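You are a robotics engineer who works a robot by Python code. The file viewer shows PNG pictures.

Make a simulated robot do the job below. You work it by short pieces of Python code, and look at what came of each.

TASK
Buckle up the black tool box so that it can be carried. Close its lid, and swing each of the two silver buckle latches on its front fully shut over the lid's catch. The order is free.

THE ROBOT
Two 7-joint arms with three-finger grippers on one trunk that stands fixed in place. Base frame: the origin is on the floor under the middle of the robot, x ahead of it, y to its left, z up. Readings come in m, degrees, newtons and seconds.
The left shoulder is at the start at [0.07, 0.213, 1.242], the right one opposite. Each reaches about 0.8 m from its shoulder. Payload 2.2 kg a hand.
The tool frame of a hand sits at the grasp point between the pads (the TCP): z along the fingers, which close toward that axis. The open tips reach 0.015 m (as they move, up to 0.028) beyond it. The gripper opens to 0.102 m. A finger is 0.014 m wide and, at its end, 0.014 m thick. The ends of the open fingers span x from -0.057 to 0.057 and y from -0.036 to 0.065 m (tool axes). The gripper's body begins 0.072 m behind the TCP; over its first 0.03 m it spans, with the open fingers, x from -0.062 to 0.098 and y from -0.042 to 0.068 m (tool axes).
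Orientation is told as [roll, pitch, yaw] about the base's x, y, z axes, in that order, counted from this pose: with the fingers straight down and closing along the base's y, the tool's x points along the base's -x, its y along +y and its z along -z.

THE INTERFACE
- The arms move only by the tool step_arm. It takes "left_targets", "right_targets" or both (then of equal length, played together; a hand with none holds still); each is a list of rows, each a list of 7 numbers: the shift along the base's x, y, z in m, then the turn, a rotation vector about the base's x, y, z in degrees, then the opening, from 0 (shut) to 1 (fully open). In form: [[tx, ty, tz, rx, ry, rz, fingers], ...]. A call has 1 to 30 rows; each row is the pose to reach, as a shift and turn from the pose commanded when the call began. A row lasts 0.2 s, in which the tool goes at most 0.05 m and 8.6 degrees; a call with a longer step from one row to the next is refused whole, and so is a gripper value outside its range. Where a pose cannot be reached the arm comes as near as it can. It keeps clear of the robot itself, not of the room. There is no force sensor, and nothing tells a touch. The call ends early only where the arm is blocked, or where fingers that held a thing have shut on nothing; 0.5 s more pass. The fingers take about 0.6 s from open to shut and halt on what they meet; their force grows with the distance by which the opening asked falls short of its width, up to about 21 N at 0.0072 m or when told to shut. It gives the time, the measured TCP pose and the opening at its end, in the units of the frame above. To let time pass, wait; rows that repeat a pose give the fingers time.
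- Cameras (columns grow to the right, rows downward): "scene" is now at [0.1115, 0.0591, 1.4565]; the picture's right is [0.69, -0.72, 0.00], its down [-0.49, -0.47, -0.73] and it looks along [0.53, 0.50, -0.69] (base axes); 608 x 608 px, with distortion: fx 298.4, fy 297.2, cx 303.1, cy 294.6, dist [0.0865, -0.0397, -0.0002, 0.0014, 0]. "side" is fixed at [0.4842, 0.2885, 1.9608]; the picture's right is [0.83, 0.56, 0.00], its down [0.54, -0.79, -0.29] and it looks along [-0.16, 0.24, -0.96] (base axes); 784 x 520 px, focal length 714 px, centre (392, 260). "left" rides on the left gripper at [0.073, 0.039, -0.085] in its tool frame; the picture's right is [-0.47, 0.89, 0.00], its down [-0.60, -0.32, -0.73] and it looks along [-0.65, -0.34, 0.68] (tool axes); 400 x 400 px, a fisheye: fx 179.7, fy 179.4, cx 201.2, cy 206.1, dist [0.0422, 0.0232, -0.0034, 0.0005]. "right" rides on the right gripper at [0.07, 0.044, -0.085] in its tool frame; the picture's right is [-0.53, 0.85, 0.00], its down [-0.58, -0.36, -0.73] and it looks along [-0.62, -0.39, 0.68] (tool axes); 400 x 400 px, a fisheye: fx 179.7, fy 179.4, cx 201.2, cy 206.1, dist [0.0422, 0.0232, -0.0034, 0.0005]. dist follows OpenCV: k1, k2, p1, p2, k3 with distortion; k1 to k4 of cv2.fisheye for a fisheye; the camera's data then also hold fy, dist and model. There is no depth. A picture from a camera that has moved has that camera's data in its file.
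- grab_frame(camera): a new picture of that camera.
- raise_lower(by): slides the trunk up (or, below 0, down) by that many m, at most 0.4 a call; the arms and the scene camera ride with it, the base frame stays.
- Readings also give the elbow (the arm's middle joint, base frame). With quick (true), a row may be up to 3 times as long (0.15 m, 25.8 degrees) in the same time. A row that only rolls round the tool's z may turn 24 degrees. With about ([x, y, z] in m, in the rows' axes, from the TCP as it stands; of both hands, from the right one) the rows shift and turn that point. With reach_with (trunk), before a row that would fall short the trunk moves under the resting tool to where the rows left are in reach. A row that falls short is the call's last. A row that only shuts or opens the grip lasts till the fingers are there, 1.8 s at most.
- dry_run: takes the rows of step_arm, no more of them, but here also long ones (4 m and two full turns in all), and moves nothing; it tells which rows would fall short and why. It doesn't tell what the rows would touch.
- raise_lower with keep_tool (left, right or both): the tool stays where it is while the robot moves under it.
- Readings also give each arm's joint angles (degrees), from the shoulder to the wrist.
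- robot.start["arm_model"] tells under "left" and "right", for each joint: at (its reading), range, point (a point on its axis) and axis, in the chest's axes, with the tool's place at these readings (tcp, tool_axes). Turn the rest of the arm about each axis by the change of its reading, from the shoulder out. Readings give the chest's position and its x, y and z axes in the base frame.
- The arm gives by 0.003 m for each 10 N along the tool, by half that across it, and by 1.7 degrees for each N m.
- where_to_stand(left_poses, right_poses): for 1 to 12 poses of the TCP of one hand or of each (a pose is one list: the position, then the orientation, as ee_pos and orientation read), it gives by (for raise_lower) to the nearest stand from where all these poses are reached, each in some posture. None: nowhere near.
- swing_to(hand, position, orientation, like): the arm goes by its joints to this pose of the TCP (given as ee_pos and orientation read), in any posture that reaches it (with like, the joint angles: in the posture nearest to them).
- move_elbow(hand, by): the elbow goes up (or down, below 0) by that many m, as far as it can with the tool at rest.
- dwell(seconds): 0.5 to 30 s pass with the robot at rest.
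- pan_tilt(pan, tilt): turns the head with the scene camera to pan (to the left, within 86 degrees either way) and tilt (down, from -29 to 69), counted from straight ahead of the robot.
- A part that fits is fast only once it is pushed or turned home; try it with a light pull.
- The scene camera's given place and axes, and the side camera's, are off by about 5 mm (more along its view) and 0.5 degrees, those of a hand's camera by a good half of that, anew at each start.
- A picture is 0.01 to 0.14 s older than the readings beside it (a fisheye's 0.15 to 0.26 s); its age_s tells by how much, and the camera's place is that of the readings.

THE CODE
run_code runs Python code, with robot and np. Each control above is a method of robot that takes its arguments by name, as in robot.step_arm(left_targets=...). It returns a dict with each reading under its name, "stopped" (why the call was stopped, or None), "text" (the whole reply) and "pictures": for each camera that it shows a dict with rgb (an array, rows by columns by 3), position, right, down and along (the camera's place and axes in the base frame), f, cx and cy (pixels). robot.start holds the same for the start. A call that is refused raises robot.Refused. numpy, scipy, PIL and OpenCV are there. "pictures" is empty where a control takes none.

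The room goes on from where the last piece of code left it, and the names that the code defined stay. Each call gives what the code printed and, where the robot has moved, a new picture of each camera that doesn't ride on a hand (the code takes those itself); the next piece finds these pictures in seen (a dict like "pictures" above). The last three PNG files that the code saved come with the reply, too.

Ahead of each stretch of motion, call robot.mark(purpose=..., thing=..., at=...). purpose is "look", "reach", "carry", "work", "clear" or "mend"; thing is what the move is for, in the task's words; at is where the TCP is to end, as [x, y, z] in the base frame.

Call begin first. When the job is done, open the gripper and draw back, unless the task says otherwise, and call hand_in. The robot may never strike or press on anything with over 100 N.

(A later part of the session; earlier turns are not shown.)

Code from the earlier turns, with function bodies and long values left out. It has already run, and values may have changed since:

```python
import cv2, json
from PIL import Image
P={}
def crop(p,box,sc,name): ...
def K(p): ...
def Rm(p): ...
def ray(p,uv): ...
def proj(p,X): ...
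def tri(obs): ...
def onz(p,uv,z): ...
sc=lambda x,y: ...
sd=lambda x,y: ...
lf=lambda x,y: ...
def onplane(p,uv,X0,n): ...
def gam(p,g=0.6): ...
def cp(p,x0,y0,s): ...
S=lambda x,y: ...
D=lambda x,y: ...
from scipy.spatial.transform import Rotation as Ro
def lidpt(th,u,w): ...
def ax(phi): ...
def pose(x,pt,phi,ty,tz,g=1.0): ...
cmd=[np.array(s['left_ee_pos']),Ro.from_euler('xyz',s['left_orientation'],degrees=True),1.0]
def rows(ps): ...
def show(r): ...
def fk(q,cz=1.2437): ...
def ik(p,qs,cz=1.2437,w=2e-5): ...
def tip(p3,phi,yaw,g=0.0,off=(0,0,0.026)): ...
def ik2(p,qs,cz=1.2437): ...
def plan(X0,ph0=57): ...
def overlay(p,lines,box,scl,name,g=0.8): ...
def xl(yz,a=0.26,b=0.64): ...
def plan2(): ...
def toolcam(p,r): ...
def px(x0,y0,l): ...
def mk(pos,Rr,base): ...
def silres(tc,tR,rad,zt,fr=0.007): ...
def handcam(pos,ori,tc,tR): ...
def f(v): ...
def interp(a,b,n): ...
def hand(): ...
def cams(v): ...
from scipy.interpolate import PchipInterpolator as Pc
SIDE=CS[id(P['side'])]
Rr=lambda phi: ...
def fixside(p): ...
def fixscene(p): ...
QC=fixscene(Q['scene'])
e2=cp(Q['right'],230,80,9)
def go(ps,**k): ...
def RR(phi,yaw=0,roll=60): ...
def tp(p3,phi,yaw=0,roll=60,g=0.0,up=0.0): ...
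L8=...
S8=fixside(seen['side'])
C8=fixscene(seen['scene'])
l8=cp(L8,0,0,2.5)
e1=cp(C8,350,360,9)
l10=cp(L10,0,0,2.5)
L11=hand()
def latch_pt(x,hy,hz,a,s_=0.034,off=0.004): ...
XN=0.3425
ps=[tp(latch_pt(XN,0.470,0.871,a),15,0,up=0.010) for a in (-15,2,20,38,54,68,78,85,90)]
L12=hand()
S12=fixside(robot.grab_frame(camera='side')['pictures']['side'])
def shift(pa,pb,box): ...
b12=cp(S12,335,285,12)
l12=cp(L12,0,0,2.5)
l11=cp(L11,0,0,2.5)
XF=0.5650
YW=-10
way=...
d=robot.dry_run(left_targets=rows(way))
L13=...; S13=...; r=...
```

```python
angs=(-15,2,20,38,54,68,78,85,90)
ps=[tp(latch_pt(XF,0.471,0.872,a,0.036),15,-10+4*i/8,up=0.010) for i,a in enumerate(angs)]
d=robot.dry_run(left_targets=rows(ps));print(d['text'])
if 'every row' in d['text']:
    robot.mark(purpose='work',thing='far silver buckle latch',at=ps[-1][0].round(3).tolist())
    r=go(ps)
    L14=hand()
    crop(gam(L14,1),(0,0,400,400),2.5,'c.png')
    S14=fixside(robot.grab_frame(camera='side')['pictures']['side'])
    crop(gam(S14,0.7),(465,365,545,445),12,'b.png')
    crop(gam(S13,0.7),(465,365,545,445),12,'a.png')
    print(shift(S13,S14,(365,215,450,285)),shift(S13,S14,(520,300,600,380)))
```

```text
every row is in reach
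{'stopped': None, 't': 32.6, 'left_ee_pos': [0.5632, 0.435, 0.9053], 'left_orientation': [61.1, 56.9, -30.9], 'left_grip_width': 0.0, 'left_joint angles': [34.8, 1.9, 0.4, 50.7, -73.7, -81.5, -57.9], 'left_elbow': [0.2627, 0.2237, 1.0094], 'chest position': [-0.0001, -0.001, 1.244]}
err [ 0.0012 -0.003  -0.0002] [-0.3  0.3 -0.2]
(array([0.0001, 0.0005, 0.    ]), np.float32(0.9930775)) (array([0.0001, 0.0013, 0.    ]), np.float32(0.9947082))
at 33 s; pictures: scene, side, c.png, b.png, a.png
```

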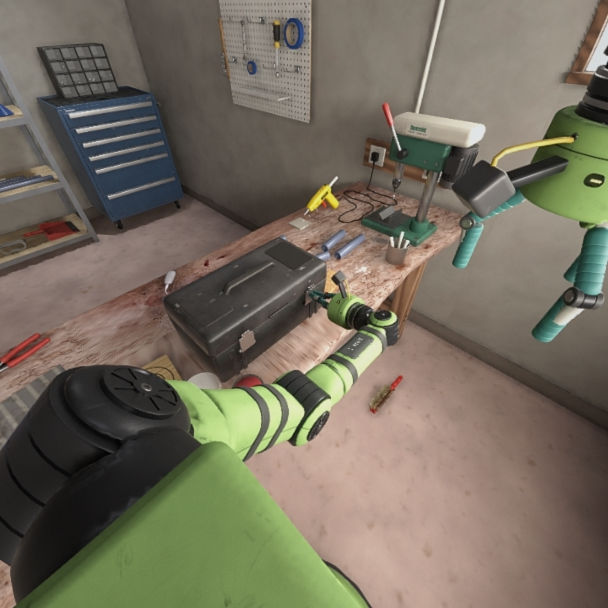

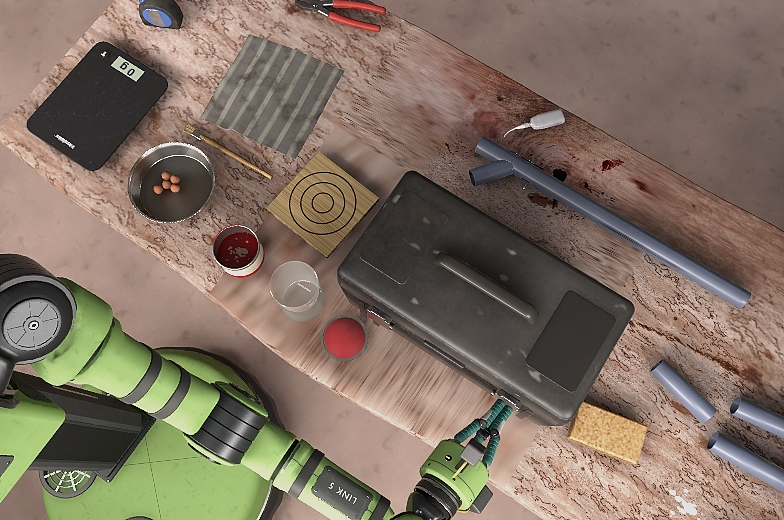

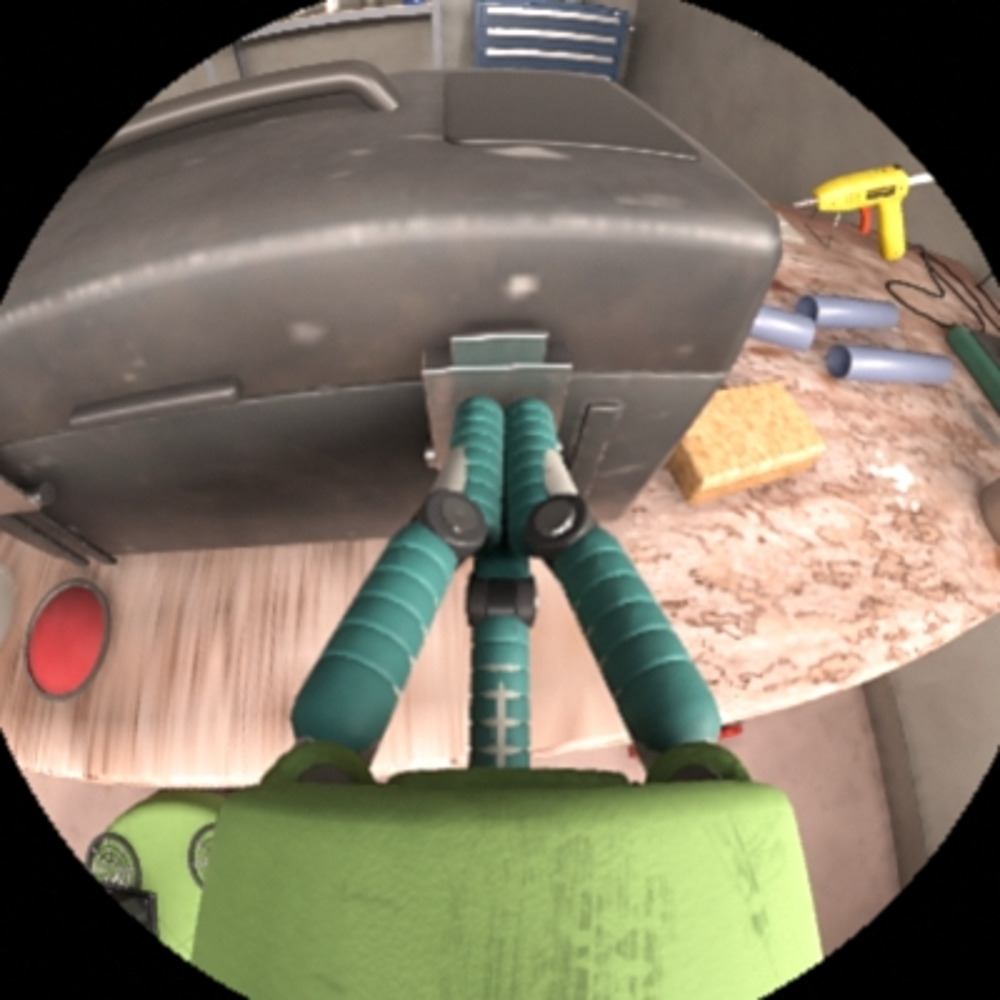

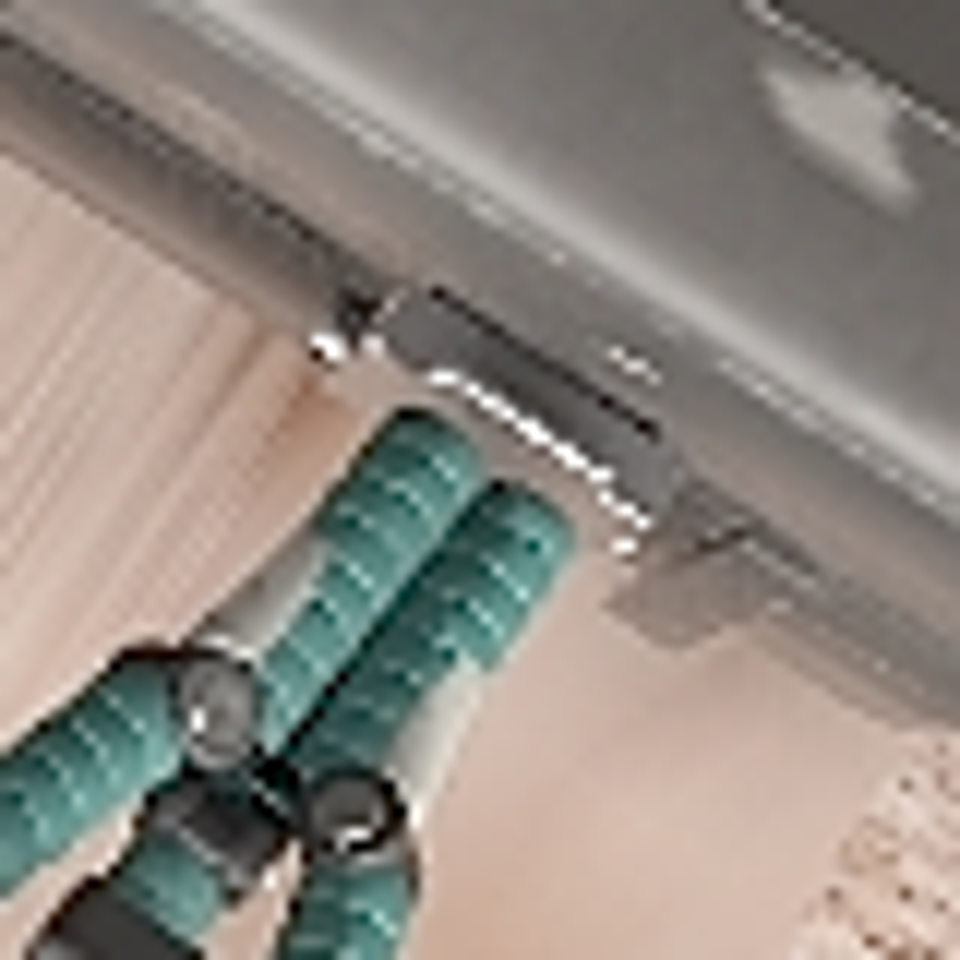

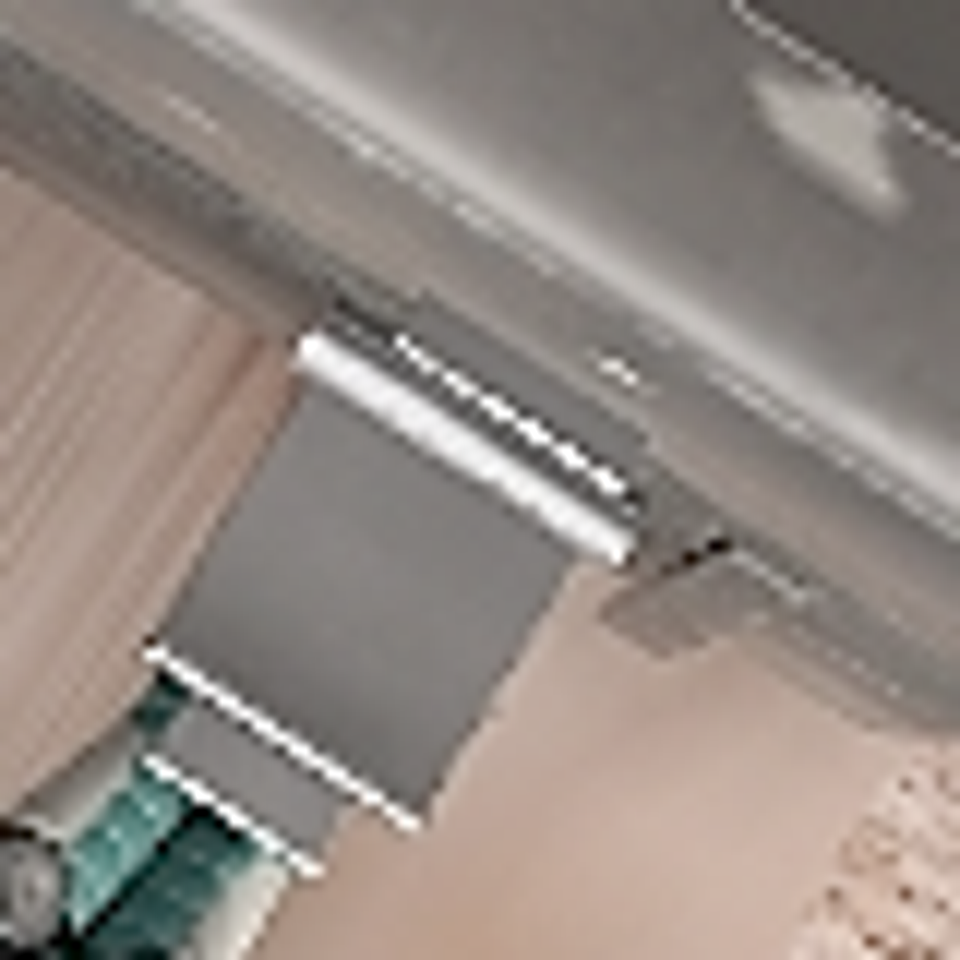

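```python
l13=cp(L13,0,0,2.5);l14=cp(L14,0,0,2.5)
for nm,o in [('head',l8(740,618)),('head',l11(729,740)),('head',l14(629,750)),('head',e1(210,475)),('head',e2(863-630,178)),('end',l8(830,599)),('end',l11(831,723)),('end',l13(754,701)),('end',l14(742,729)),('end',l12(815,739))]:
    print(nm,onz(*o,0.02).round(3))
print(tri([l8(830,599),l11(831,723),l13(754,701),l14(742,729),l12(815,739)]),tri([l8(740,618),l11(729,740),l14(629,750)]))
for x in (0.70,0.73,0.76,0.79,0.82):
    for pit in (-55,-62):
        print(x,pit,robot.where_to_stand(left_poses=[[x,0.29,0.04,0,pit,0]])['text'])
im=np.hstack([cv2.resize(L8['rgb'][220:270,288:338],None,fx=12,fy=12,interpolation=cv2.INTER_CUBIC),cv2.resize(L11['rgb'][268:318,288:338],None,fx=12,fy=12,interpolation=cv2.INTER_CUBIC)])
Image.fromarray(im).save('a.png')
crop(gam(C8,0.9),(0,100,608,608),2,'b.png')
crop(S14,(0,0,784,520),1.6,'c.png')
```

```text
head [0.856 0.307 0.02 ]
head [0.852 0.319 0.02 ]
head [0.856 0.313 0.02 ]
head [0.847 0.292 0.02 ]
head [0.807 0.28  0.02 ]
end [1.135 0.301 0.02 ]
end [1.136 0.319 0.02 ]
end [1.134 0.295 0.02 ]
end [1.135 0.304 0.02 ]
end [1.131 0.312 0.02 ]
(array([1.1309, 0.3065, 0.0244]), [0.0059, 0.0129, 0.0107, 0.002, 0.0061]) (array([0.858 , 0.3126, 0.0129]), [0.0064, 0.0063, 0.0003])
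0.7 -55 by: None
0.7 -62 by: None
0.73 -55 by: None
0.73 -62 by: None
0.76 -55 by: None
0.76 -62 by: None
0.79 -55 by: None
0.79 -62 by: None
0.82 -55 by: None
0.82 -62 by: None
at 33 s; pictures: scene, side, a.png, b.png, c.png
```

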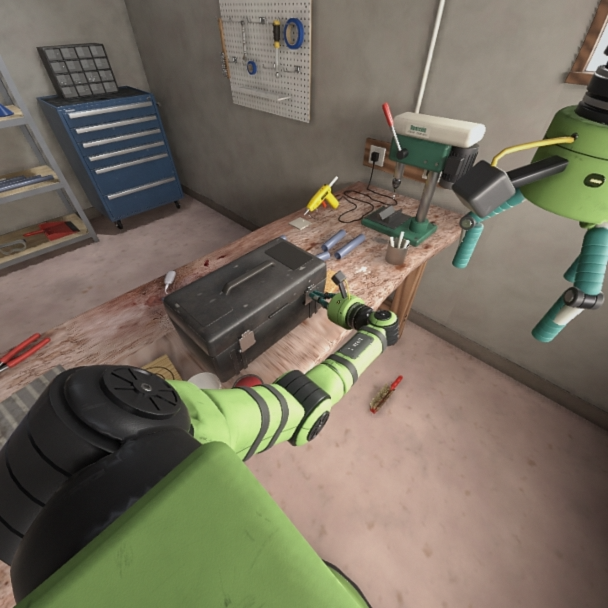

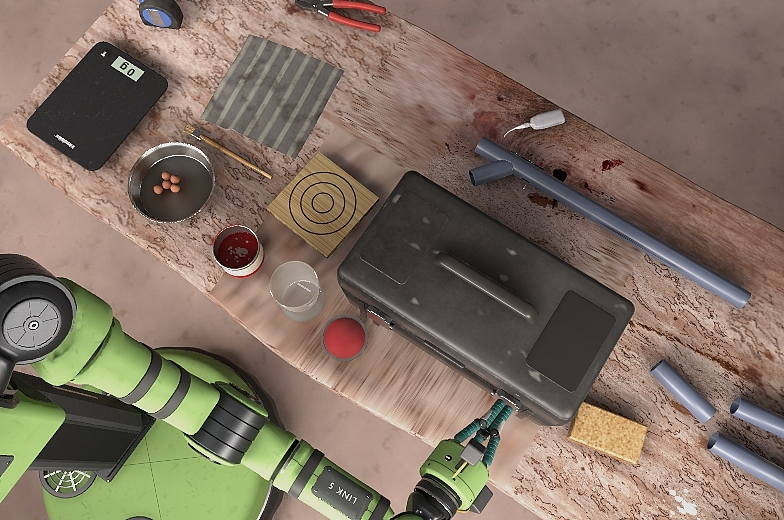

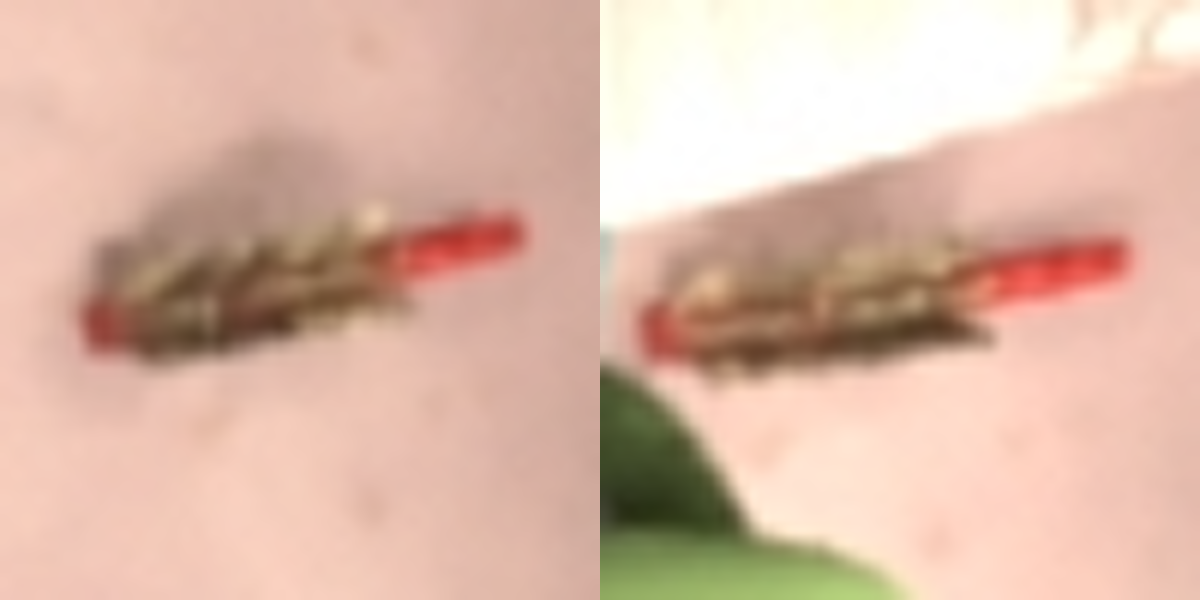

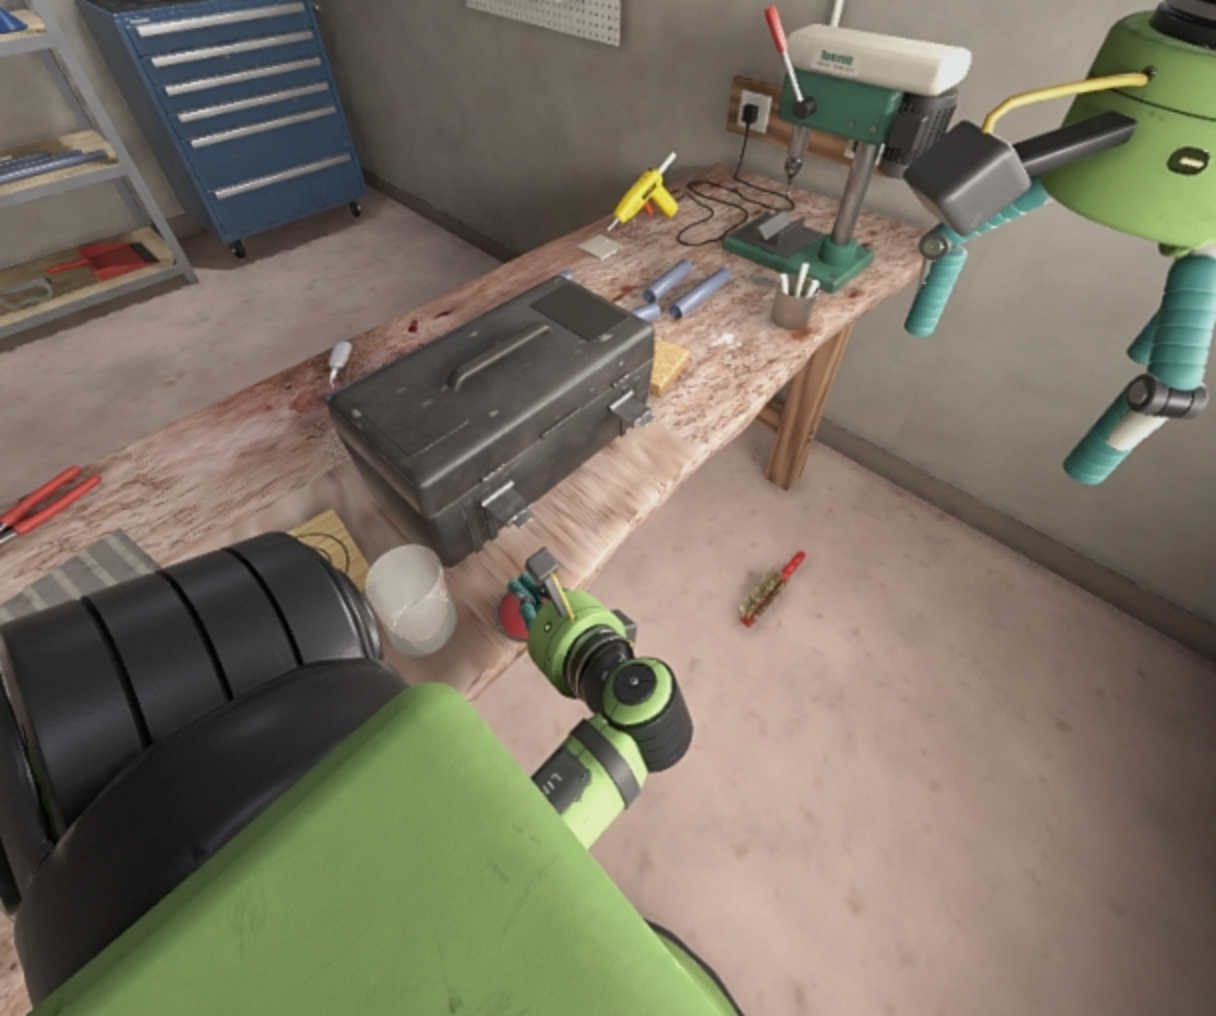

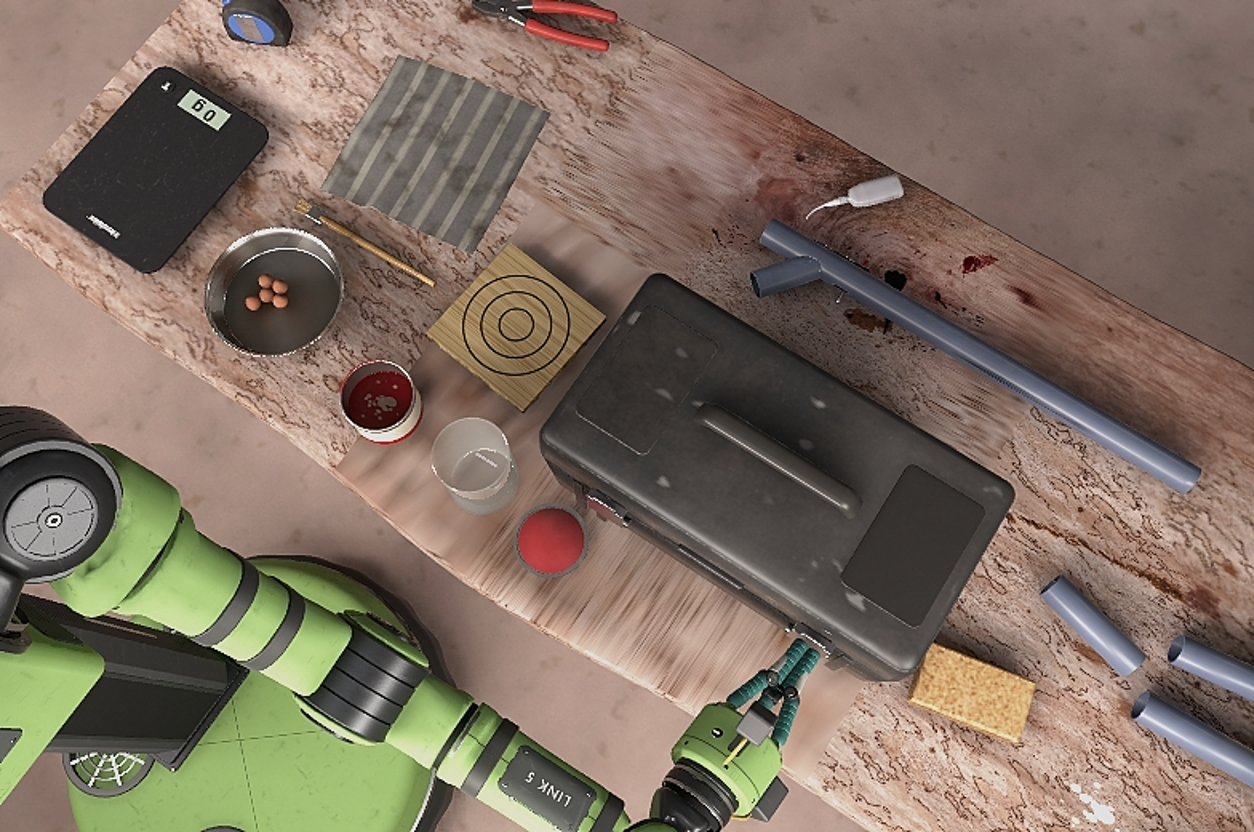

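```python
for x,z,pit in [(0.45,0.04,-20),(0.5,0.04,-30),(0.55,0.04,-40),(0.6,0.04,-50),(0.65,0.04,-55),(0.68,0.04,-55),(0.6,0.1,-55),(0.72,0.1,-60),(0.72,0.2,-65),(0.78,0.2,-70),(0.8,0.3,-75),(0.84,0.4,-85),(0.85,0.8,-90)]:
    p=(np.array([x,0.27,z]),Ro.from_euler('y',pit,degrees=True),0)
    qq,e=ik(p,np.array([40,0,0,40,0,0,0.]),cz=max(0.464,z))
    print(x,z,pit,robot.where_to_stand(left_poses=[[x,0.27,z,0,pit,0]])['text'],qq.round(),round(e,4))
D2=cp(S14,0,0,1.6)
print('paintbrush',onz(*D2(297,205),0.785),onz(*D2(322,219),0.785),onz(*D2(435,283),0.785))
print('pipe',onz(*D2(767,232),0.797),onz(*D2(1194,481),0.797),onz(*D2(755,284),0.797),onz(*D2(820,266),0.797))
print('short pipe',onz(*D2(1048,583),0.795),onz(*D2(1135,668),0.795))
print('pliers',onz(*D2(470,5),0.785),onz(*D2(615,17),0.785),onz(*D2(607,46),0.785))
print('board',onz(*D2(428,333),0.795),onz(*D2(512,243),0.795),onz(*D2(602,320),0.795),onz(*D2(522,408),0.795))
print('bowl',onz(*D2(273,292),0.83),onz(*D2(343,292),0.83),'can',onz(*D2(380,398),0.85))
print('base',onz(*D2(440,680),0.25),onz(*D2(260,558),0.25))
```

```text
0.45 0.04 -20 by: -0.7 [  1.  10.   3. 109.  11. -91.   1.] 0.0
0.5 0.04 -30 by: -0.7 [  4.  10.   2. 103.  10. -77.  -0.] 0.0
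0.55 0.04 -40 by: -0.7 [  7.   9.   1.  95.  10. -62.  -1.] 0.0
0.6 0.04 -50 by: -0.7 [ 11.   9.  -0.  85.  10. -46.  -1.] 0.0
0.65 0.04 -55 by: None [ 19.   9.  -2.  70.  11. -35.  -2.] 0.0
0.68 0.04 -55 by: None [ 26.   9.  -3.  60.  12. -31.  -3.] 0.0
0.6 0.1 -55 by: -0.7 [ 10.  10.   1.  96.  10. -50.  -0.] 0.0
0.72 0.1 -60 by: None [ 33.   9.  -3.  59.  12. -31.  -4.] 0.0
0.72 0.2 -65 by: -0.7 [ 32.   9.  -1.  77.  10. -44.  -2.] 0.0
0.78 0.2 -70 by: None [ 44.   9.  -4.  52.  13. -26.  -5.] 0.0
0.8 0.3 -75 by: None [ 51.   8.  -2.  57.  12. -33.  -5.] 0.0
0.84 0.4 -85 by: None [ 65.   8.  -5.  43.  15. -23.  -7.] 0.0
0.85 0.8 -90 by: None [ 72.   8.  -6.  37.  18. -19.  -9.] 0.0
paintbrush [-0.1614787  0.5873835  0.785    ] [-0.12716232  0.5890099   0.785     ] [0.025088  0.5955055 0.785    ]
pipe [0.30149848 0.84276312 0.797     ] [0.81709242 0.84230974 0.797     ] [0.32285137 0.78239834 0.797     ] [0.37129768 0.83952267 0.797     ]
short pipe [0.74009358 0.66624036 0.795     ] [0.85043611 0.63817527 0.795     ]
pliers [-0.15154025  0.90914871  0.785     ] [0.00274661 0.98968343 0.785     ] [0.01683208 0.9512521  0.785     ]
board [0.05710763 0.54149906 0.795     ] [0.07216399 0.67825791 0.795     ] [0.20600699 0.65675579 0.795     ] [0.19040936 0.52746172 0.795     ]
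bowl [-0.09485691  0.48158413  0.83      ] [-0.0327207   0.52217604  0.83      ] can [0.07821975 0.44643165 0.85      ]
base [0.18827321 0.23291249 0.25      ] [-0.14259137  0.22953439  0.25      ]
at 33 s; pictures: scene, side
```

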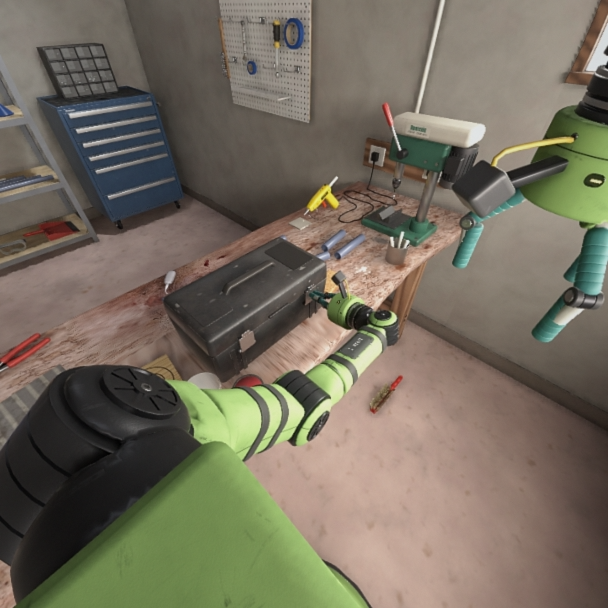

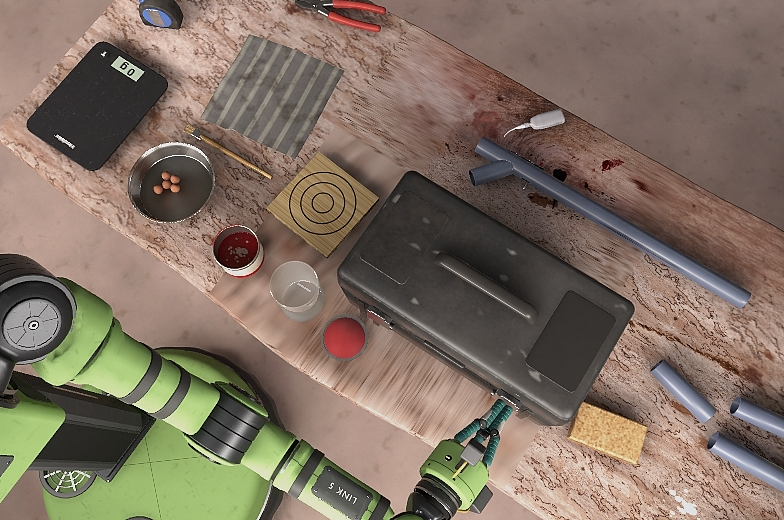

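```python
import time
crop(gam(S14,0.85),(390,85,600,235),5.5,'a.png')
crop(gam(S14,0.85),(620,220,784,460),4.5,'b.png')
crop(gam(QC,0.85),(140,200,330,330),6,'c.png')
```

```text
at 33 s; pictures: a.png, b.png, c.png
```

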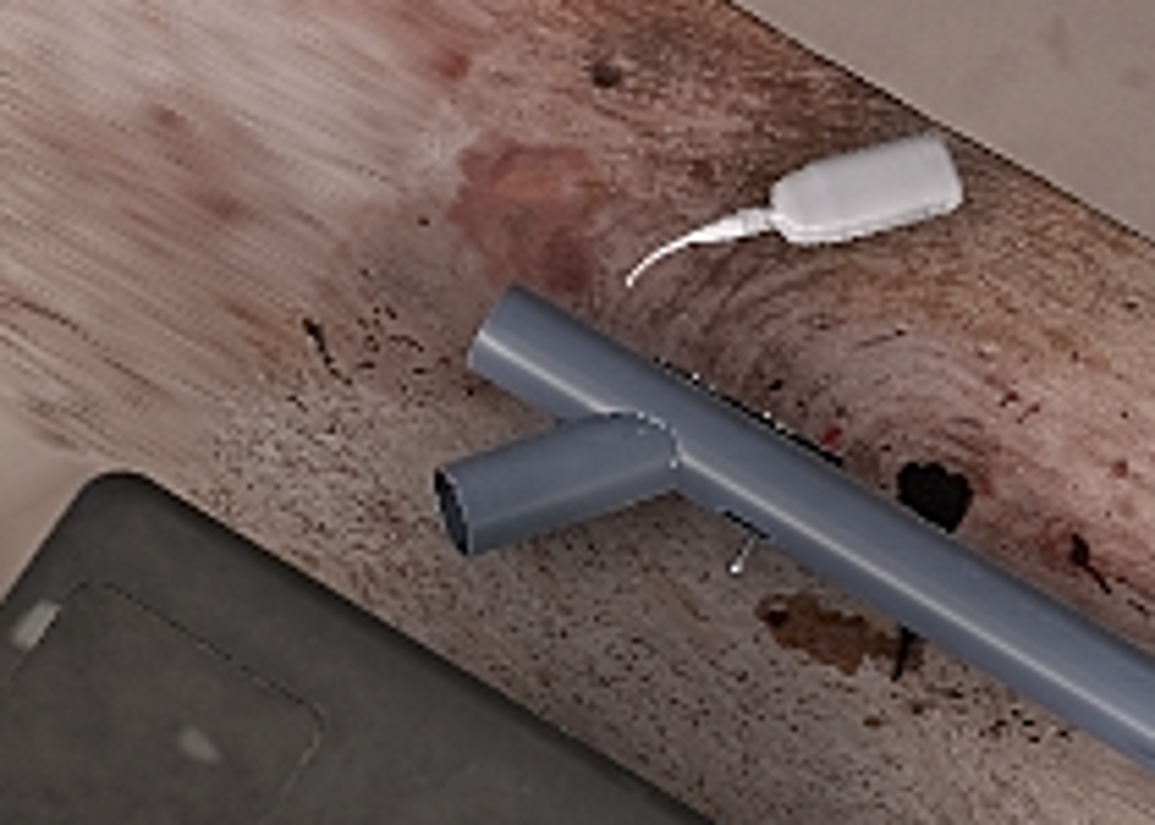

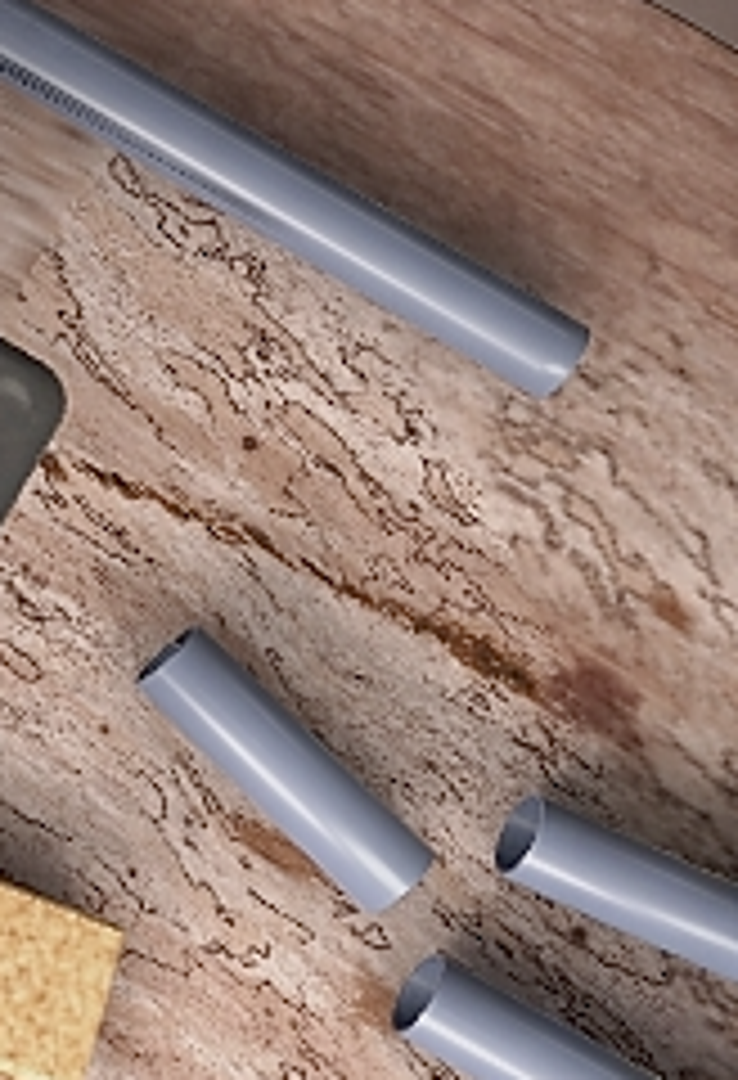

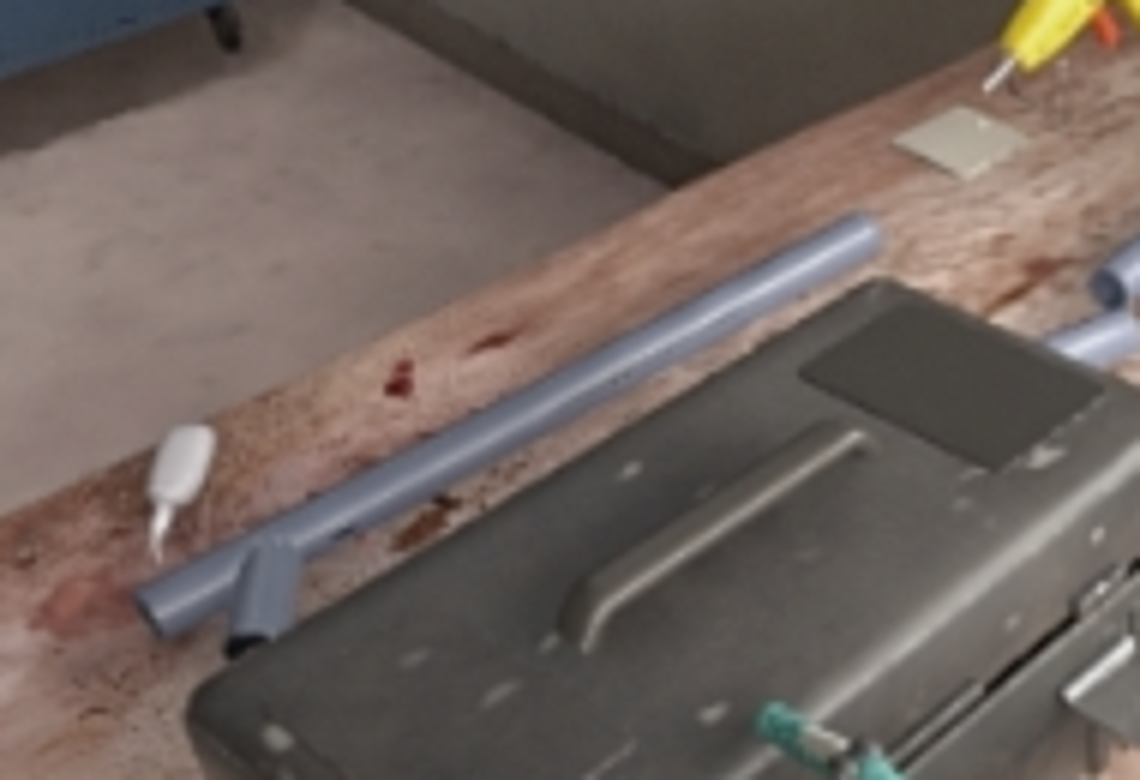

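```python
pa=cp(S14,390,85,5.5);pb=cp(S14,620,220,4.5);pc=cp(QC,140,200,6)
print('near end',onz(*pa(494,322),0.796),tri([pa(494,322),pc(150,616)]),'far end',onz(*pb(566,365),0.796),tri([pb(566,365),pc(873,230)]))
print('branch end',onz(*pa(453,511),0.796),'axis pt',onz(*pa(580,469),0.796),'dia',np.linalg.norm(onz(*pb(590,333),0.796)-onz(*pb(544,399),0.796))*0.92)
print('glue tip',onz(*pa(628,286),0.785))
def spheres(q,cz,g=0.0):
    x,R,pts=fk(q,cz);o=[]
    for t in np.linspace(0,1,7): o.append(('upper',pts[1]+(pts[3]-pts[1])*t,0.055))
    o.append(('elbow',pts[3],0.062))
    for t in np.linspace(0,1,7): o.append(('fore',pts[4]+(pts[5]-pts[4])*t,0.042))
    o.append(('wrist',pts[5],0.052))
    T=lambda v:x+R@np.array(v)
    for z in(-0.11,-0.13):o.append(('body',T((0,0,z)),0.044))
    for a in np.arange(0,6.28,0.52):o.append(('body',T((0.033*np.cos(a),0.033*np.sin(a),-0.08)),0.011))
    o.append(('neck',T((0,0,-0.165)),0.036));o.append(('cam',T((0.078,0.042,-0.092)),0.022));o.append(('box2',T((-0.046,0.031,-0.105)),0.028))
    return o
def dbox(p,lo,hi): d=np.maximum(np.array(lo)-p,p-np.array(hi));return np.linalg.norm(np.maximum(d,0))+min(d.max(),0)
def dcyl(p,c,r_,top): d=np.array([np.hypot(*(p[:2]-c))-r_,max(p[2]-top,0.78-p[2])]);return np.linalg.norm(np.maximum(d,0))+min(d.max(),0)
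OBS={'box':lambda p:dbox(p,(0.25,0.465,0.78),(0.655,0.693,0.958)),'handle':lambda p:dbox(p,(0.37,0.565,0.95),(0.53,0.6,0.99)),'bench':lambda p:dbox(p,(-0.45,0.347,0.68),(1.7,1.0,0.781)),
'beaker':lambda p:dcyl(p,(0.2,0.44),0.045,0.895),'can':lambda p:dcyl(p,(0.078,0.446),0.043,0.865),'bowl':lambda p:dcyl(p,(-0.095,0.48),0.08,0.85),'floor':lambda p:p[2]}
def clear(q,cz,n=3):
    l=sorted((round(float(f_(p)-r_),3),nm,k) for nm,p,r_ in spheres(q,cz) for k,f_ in OBS.items());out=[]
    for e in l:
        if e[1:] not in [o[1:] for o in out]: out.append(e)
    return out[:n]
qn=np.array(r['left_joint angles'])
for cz in (1.244,1.17):
  for phi,yaw,roll in [(45,-70,0),(45,-62,0),(50,-65,0),(55,-60,0),(45,-62,-60),(55,-55,-60),(60,-50,-60)]:
    p=tp((0.333,0.795,0.812),phi,yaw,roll,up=-0.011)
    for qs in ([50,45,30,40,-40,-60,-60],):
        qq,e=ik(p,np.array(qs,float),cz);print(cz,phi,yaw,roll,qq.round(),round(e,4),clear(qq,cz))
```

```text
near end [0.29997652 0.84624275 0.796     ] (array([0.2997, 0.8483, 0.7909]), [0.0006, 0.0006]) far end [0.81665939 0.84173548 0.796     ] (array([0.8164, 0.8393, 0.7994]), [0.0011, 0.0011])
branch end [0.32328664 0.78277516 0.796     ] axis pt [0.34957869 0.81723094 0.796     ] dia 0.02959967778765597
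glue tip [0.32810801 0.88642665 0.785     ]
1.244 45 -70 0 [  19.   57.   65.   12.   51.  -52. -171.] 0.0093 [(-0.0, 'box2', 'box'), (0.014, 'body', 'box'), (0.024, 'neck', 'box')]
1.244 45 -62 0 [  22.   49.   83.   26.   27.  -55. -162.] 0.0001 [(0.003, 'box2', 'box'), (0.01, 'body', 'box'), (0.016, 'neck', 'box')]
1.244 50 -65 0 [  25.   57.   72.   12.   30.  -51. -162.] 0.0038 [(0.006, 'box2', 'box'), (0.015, 'body', 'box'), (0.018, 'neck', 'box')]
1.244 55 -60 0 [  29.   57.   69.   11.   20.  -51. -150.] 0.0021 [(0.011, 'box2', 'box'), (0.015, 'body', 'box'), (0.016, 'neck', 'box')]
1.244 45 -62 -60 [  25.   49.   91.   26.   18.  -56. -105.] 0.0 [(0.01, 'body', 'box'), (0.016, 'neck', 'box'), (0.021, 'wrist', 'box')]
1.244 55 -55 -60 [ 30.  50.  80.  25.   6. -55. -85.] 0.0 [(0.011, 'body', 'box'), (0.011, 'neck', 'box'), (0.016, 'wrist', 'box')]
1.244 60 -50 -60 [ 35.  55.  73.  13.  -1. -50. -74.] 0.0002 [(0.013, 'body', 'box'), (0.017, 'neck', 'box'), (0.023, 'wrist', 'box')]
1.17 45 -70 0 [  25.   50.   83.   38.   23.  -73. -162.] 0.0 [(0.009, 'box2', 'box'), (0.024, 'body', 'box'), (0.033, 'neck', 'box')]
1.17 45 -62 0 [  21.   44.   78.   50.   25.  -71. -149.] 0.0 [(0.003, 'box2', 'box'), (0.01, 'body', 'box'), (0.016, 'neck', 'box')]
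1.17 50 -65 0 [  25.   49.   77.   42.   19.  -73. -151.] 0.0 [(0.01, 'box2', 'box'), (0.019, 'body', 'box'), (0.022, 'neck', 'box')]
1.17 55 -60 0 [  27.   49.   71.   43.   14.  -73. -142.] 0.0 [(0.013, 'box2', 'box'), (0.017, 'body', 'box'), (0.019, 'neck', 'box')]
1.17 45 -62 -60 [ 32.  43.  88.  50.  11. -73. -97.] 0.0 [(0.01, 'body', 'box'), (0.016, 'neck', 'box'), (0.021, 'fore', 'box')]
1.17 55 -55 -60 [ 36.  44.  80.  48.  -2. -73. -83.] 0.0 [(0.011, 'body', 'box'), (0.011, 'neck', 'box'), (0.013, 'fore', 'box')]
1.17 60 -50 -60 [ 39.  46.  76.  44.  -8. -73. -74.] 0.0 [(0.014, 'body', 'box'), (0.017, 'fore', 'box'), (0.017, 'neck', 'box')]
at 33 s; pictures: none, as the robot has not moved
```

```python
from scipy.spatial.transform import RotationSpline,Slerp
def path(keys,start=None,ds=0.04,da=7.5,ease=True):
    ks=[tuple(cmd) if start is None else start]+list(keys)
    cost=lambda a,b:max(np.linalg.norm(a[0]-b[0])/ds,np.degrees((a[1]*b[1].inv()).magnitude())/da,1e-3)
    t=np.r_[0,np.cumsum([cost(a,b) for a,b in zip(ks,ks[1:])])]
    fp=Pc(t,np.array([k[0] for k in ks]));fr=Slerp(t,Ro.concatenate([k[1] for k in ks]));G=[k[2] for k in ks]
    at=lambda u:(fp(u),fr(min(u,t[-1])),float(np.interp(u,t,G)))
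    u=np.linspace(0,t[-1],300);pp=[at(x) for x in u];c=np.r_[0,np.cumsum([cost(a,b) for a,b in zip(pp,pp[1:])])]
    n=int(np.ceil(c[-1]+(1.3 if ease else 0)));w=np.ones(n)
    if ease and n>=3: w[0]=0.55;w[-1]=0.4;w[-2]=0.8
    cc=np.cumsum(w)/w.sum()*c[-1]
    out=[at(np.interp(x,c,u)) for x in cc];out[-1]=ks[-1];return out
def emu(ps,q,cz,every=1):
    q=np.array(q,float)
    for i,p in enumerate(ps):
        q,e=ik(p,q,cz)
        if i%every==0 or i==len(ps)-1: print(i,p[0].round(3),q.round(),round(e,4),fk(q,cz)[2][3].round(2),clear(q,cz,2))
    return q
PB=np.array([0.334,0.797])
keys=[tp((0.562,0.445,0.912),15,-6,60,up=0.01),tp((0.52,0.44,0.99),22,-18,38),tp((0.44,0.53,1.045),32,-36,5),tp((0.365,0.67,1.035),42,-56,-33),tp((0.338,0.775,0.985),47,-67,-55,up=-0.014),tp((*PB,0.92),48,-69,-60,up=-0.014)]
ps=path(keys);print(len(ps))
q=emu(ps,r['left_joint angles'],1.244,2)
print(robot.dry_run(left_targets=rows(ps))['text'])
p1=tp((*PB,0.81),48,-69,-60,up=-0.014);p2=tp((0.149,0.724,0.81),72,-60,-55,up=-0.014)
q=emu([p1]+interp(p1,p2,5),q,1.17)
G0=(np.array([0.17,0.765,0.805]),Ro.from_euler('xyz',[3,0,4],degrees=True),0.9)
q=emu([G0],q,1.17)
```

```text
19
0 [0.56  0.417 0.908] [ 34.   0.  -0.  53. -75. -84. -58.] 0.0 [0.26 0.21 1.01] [(0.104, 'body', 'box'), (0.106, 'body', 'bench')]
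2 [0.534 0.416 0.964] [ 23.  -0.   2.  85. -68. -83. -69.] 0.0 [0.22 0.21 0.98] [(0.109, 'body', 'box'), (0.132, 'cam', 'box')]
4 [0.499 0.421 1.015] [ 17.  -1.   6. 108. -58. -84. -76.] 0.0 [0.19 0.21 0.96] [(0.121, 'body', 'box'), (0.138, 'elbow', 'beaker')]
6 [0.458 0.465 1.048] [ 16.   1.  18. 124. -39. -86. -83.] 0.0 [0.18 0.23 0.96] [(0.113, 'body', 'box'), (0.119, 'elbow', 'beaker')]
8 [0.419 0.522 1.06 ] [ 16.   5.  36. 130. -17. -89. -87.] 0.0 [0.18 0.26 0.96] [(0.093, 'elbow', 'beaker'), (0.1, 'upper', 'beaker')]
10 [0.379 0.585 1.058] [ 21.  12.  55. 124.   2. -96. -90.] 0.0 [0.19 0.3  0.98] [(0.065, 'elbow', 'beaker'), (0.072, 'upper', 'beaker')]
12 [0.349 0.654 1.054] [  26.   23.   68.  109.   13. -101.  -92.] 0.0 [0.2  0.36 1.01] [(0.059, 'elbow', 'beaker'), (0.066, 'upper', 'beaker')]
14 [0.336 0.727 1.039] [ 30.  36.  73.  86.  15. -98. -92.] 0.0 [0.19 0.41 1.05] [(0.06, 'elbow', 'box'), (0.067, 'upper', 'box')]
16 [0.328 0.784 0.994] [ 32.  48.  77.  56.  15. -87. -93.] 0.0 [0.17 0.46 1.09] [(0.078, 'body', 'box'), (0.096, 'elbow', 'box')]
18 [0.327 0.794 0.95 ] [ 30.  51.  79.  43.  16. -79. -96.] 0.0 [0.16 0.47 1.1 ] [(0.054, 'body', 'box'), (0.097, 'neck', 'box')]
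every row is in reach
0 [0.327 0.794 0.84 ] [  29.   52.   81.   35.   17.  -72. -100.] 0.0 [0.15 0.47 1.03] [(0.026, 'body', 'box'), (0.031, 'neck', 'box')]
1 [0.292 0.781 0.84 ] [ 24.  47.  83.  48.  15. -81. -96.] 0.0 [0.15 0.45 1.  ] [(0.022, 'body', 'box'), (0.036, 'neck', 'box')]
2 [0.257 0.767 0.84 ] [ 21.  44.  85.  57.  12. -88. -94.] 0.0 [0.14 0.44 0.99] [(0.022, 'body', 'box'), (0.032, 'elbow', 'beaker')]
3 [0.223 0.753 0.84 ] [ 17.  42.  86.  64.  10. -94. -93.] 0.0 [0.13 0.44 0.98] [(0.022, 'elbow', 'beaker'), (0.029, 'upper', 'beaker')]
4 [0.188 0.74  0.84 ] [  13.   41.   88.   70.    8. -100.  -93.] 0.0 [0.12 0.43 0.97] [(0.018, 'elbow', 'beaker'), (0.025, 'upper', 'beaker')]
5 [0.153 0.726 0.84 ] [  10.   40.   89.   74.    7. -105.  -93.] 0.0 [0.11 0.43 0.96] [(0.018, 'elbow', 'beaker'), (0.025, 'upper', 'beaker')]
0 [0.17  0.765 0.805] [ 18.  56.  73.  35.  -5. -90. -77.] 0.0 [0.12 0.48 1.03] [(0.059, 'body', 'box'), (0.064, 'fore', 'box')]
at 33 s; pictures: scene, side
```

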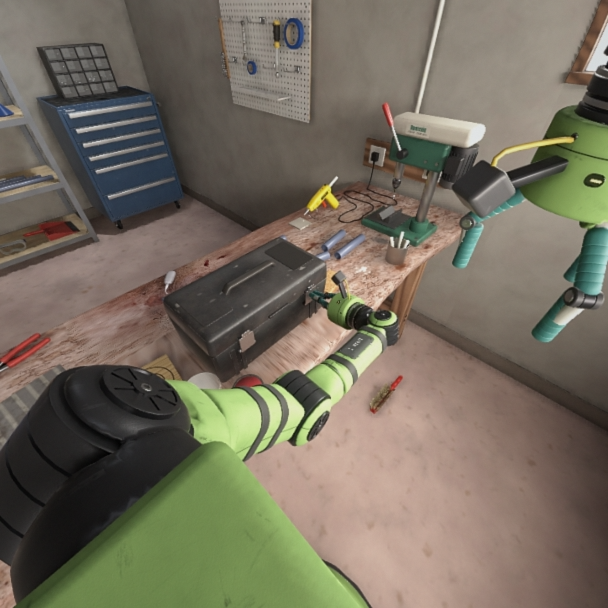

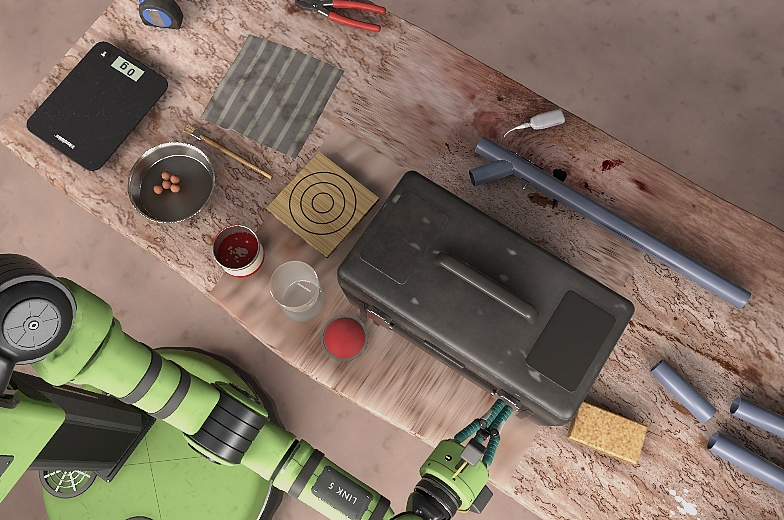

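```python
robot.mark(purpose='clear',thing='far silver buckle latch',at=ps[3][0].round(3).tolist())
r=go(ps[:4]);L15=hand()
if r['stopped'] is None and np.abs(r['err']).max()<0.004:
    robot.mark(purpose='mend',thing='grey pipe, to rake in the fallen hand brush',at=ps[-1][0].round(3).tolist())
    r=go(ps[4:])
L16=hand()
crop(gam(L15,1),(0,0,400,400),2.5,'b.png');crop(gam(L16,1),(0,0,400,400),2.5,'c.png')
```

```text
{'stopped': None, 't': 34.1, 'left_ee_pos': [0.5169, 0.4159, 0.9926], 'left_orientation': [62.6, 36.6, -34.4], 'left_grip_width': 0.0, 'left_joint angles': [19.7, -1.3, 3.8, 98.0, -63.4, -82.3, -73.8], 'left_elbow': [0.2009, 0.2056, 0.968], 'chest position': [-0.0004, -0.0006, 1.244]}
err [ 0.0006  0.0001 -0.0024] [-0.   0.1 -0.3]
{'stopped': None, 't': 37.6, 'left_ee_pos': [0.3269, 0.7942, 0.9495], 'left_orientation': [24.4, -35.6, -17.4], 'left_grip_width': 0.0, 'left_joint angles': [30.6, 51.2, 79.3, 42.5, 16.2, -78.4, -96.6], 'left_elbow': [0.1591, 0.4654, 1.1045], 'chest position': [-0.0005, -0.0006, 1.2442]}
err [ 0.0004  0.0001 -0.0003] [ 0.1 -0.2 -0.5]
at 38 s; pictures: scene, side, b.png, c.png
```

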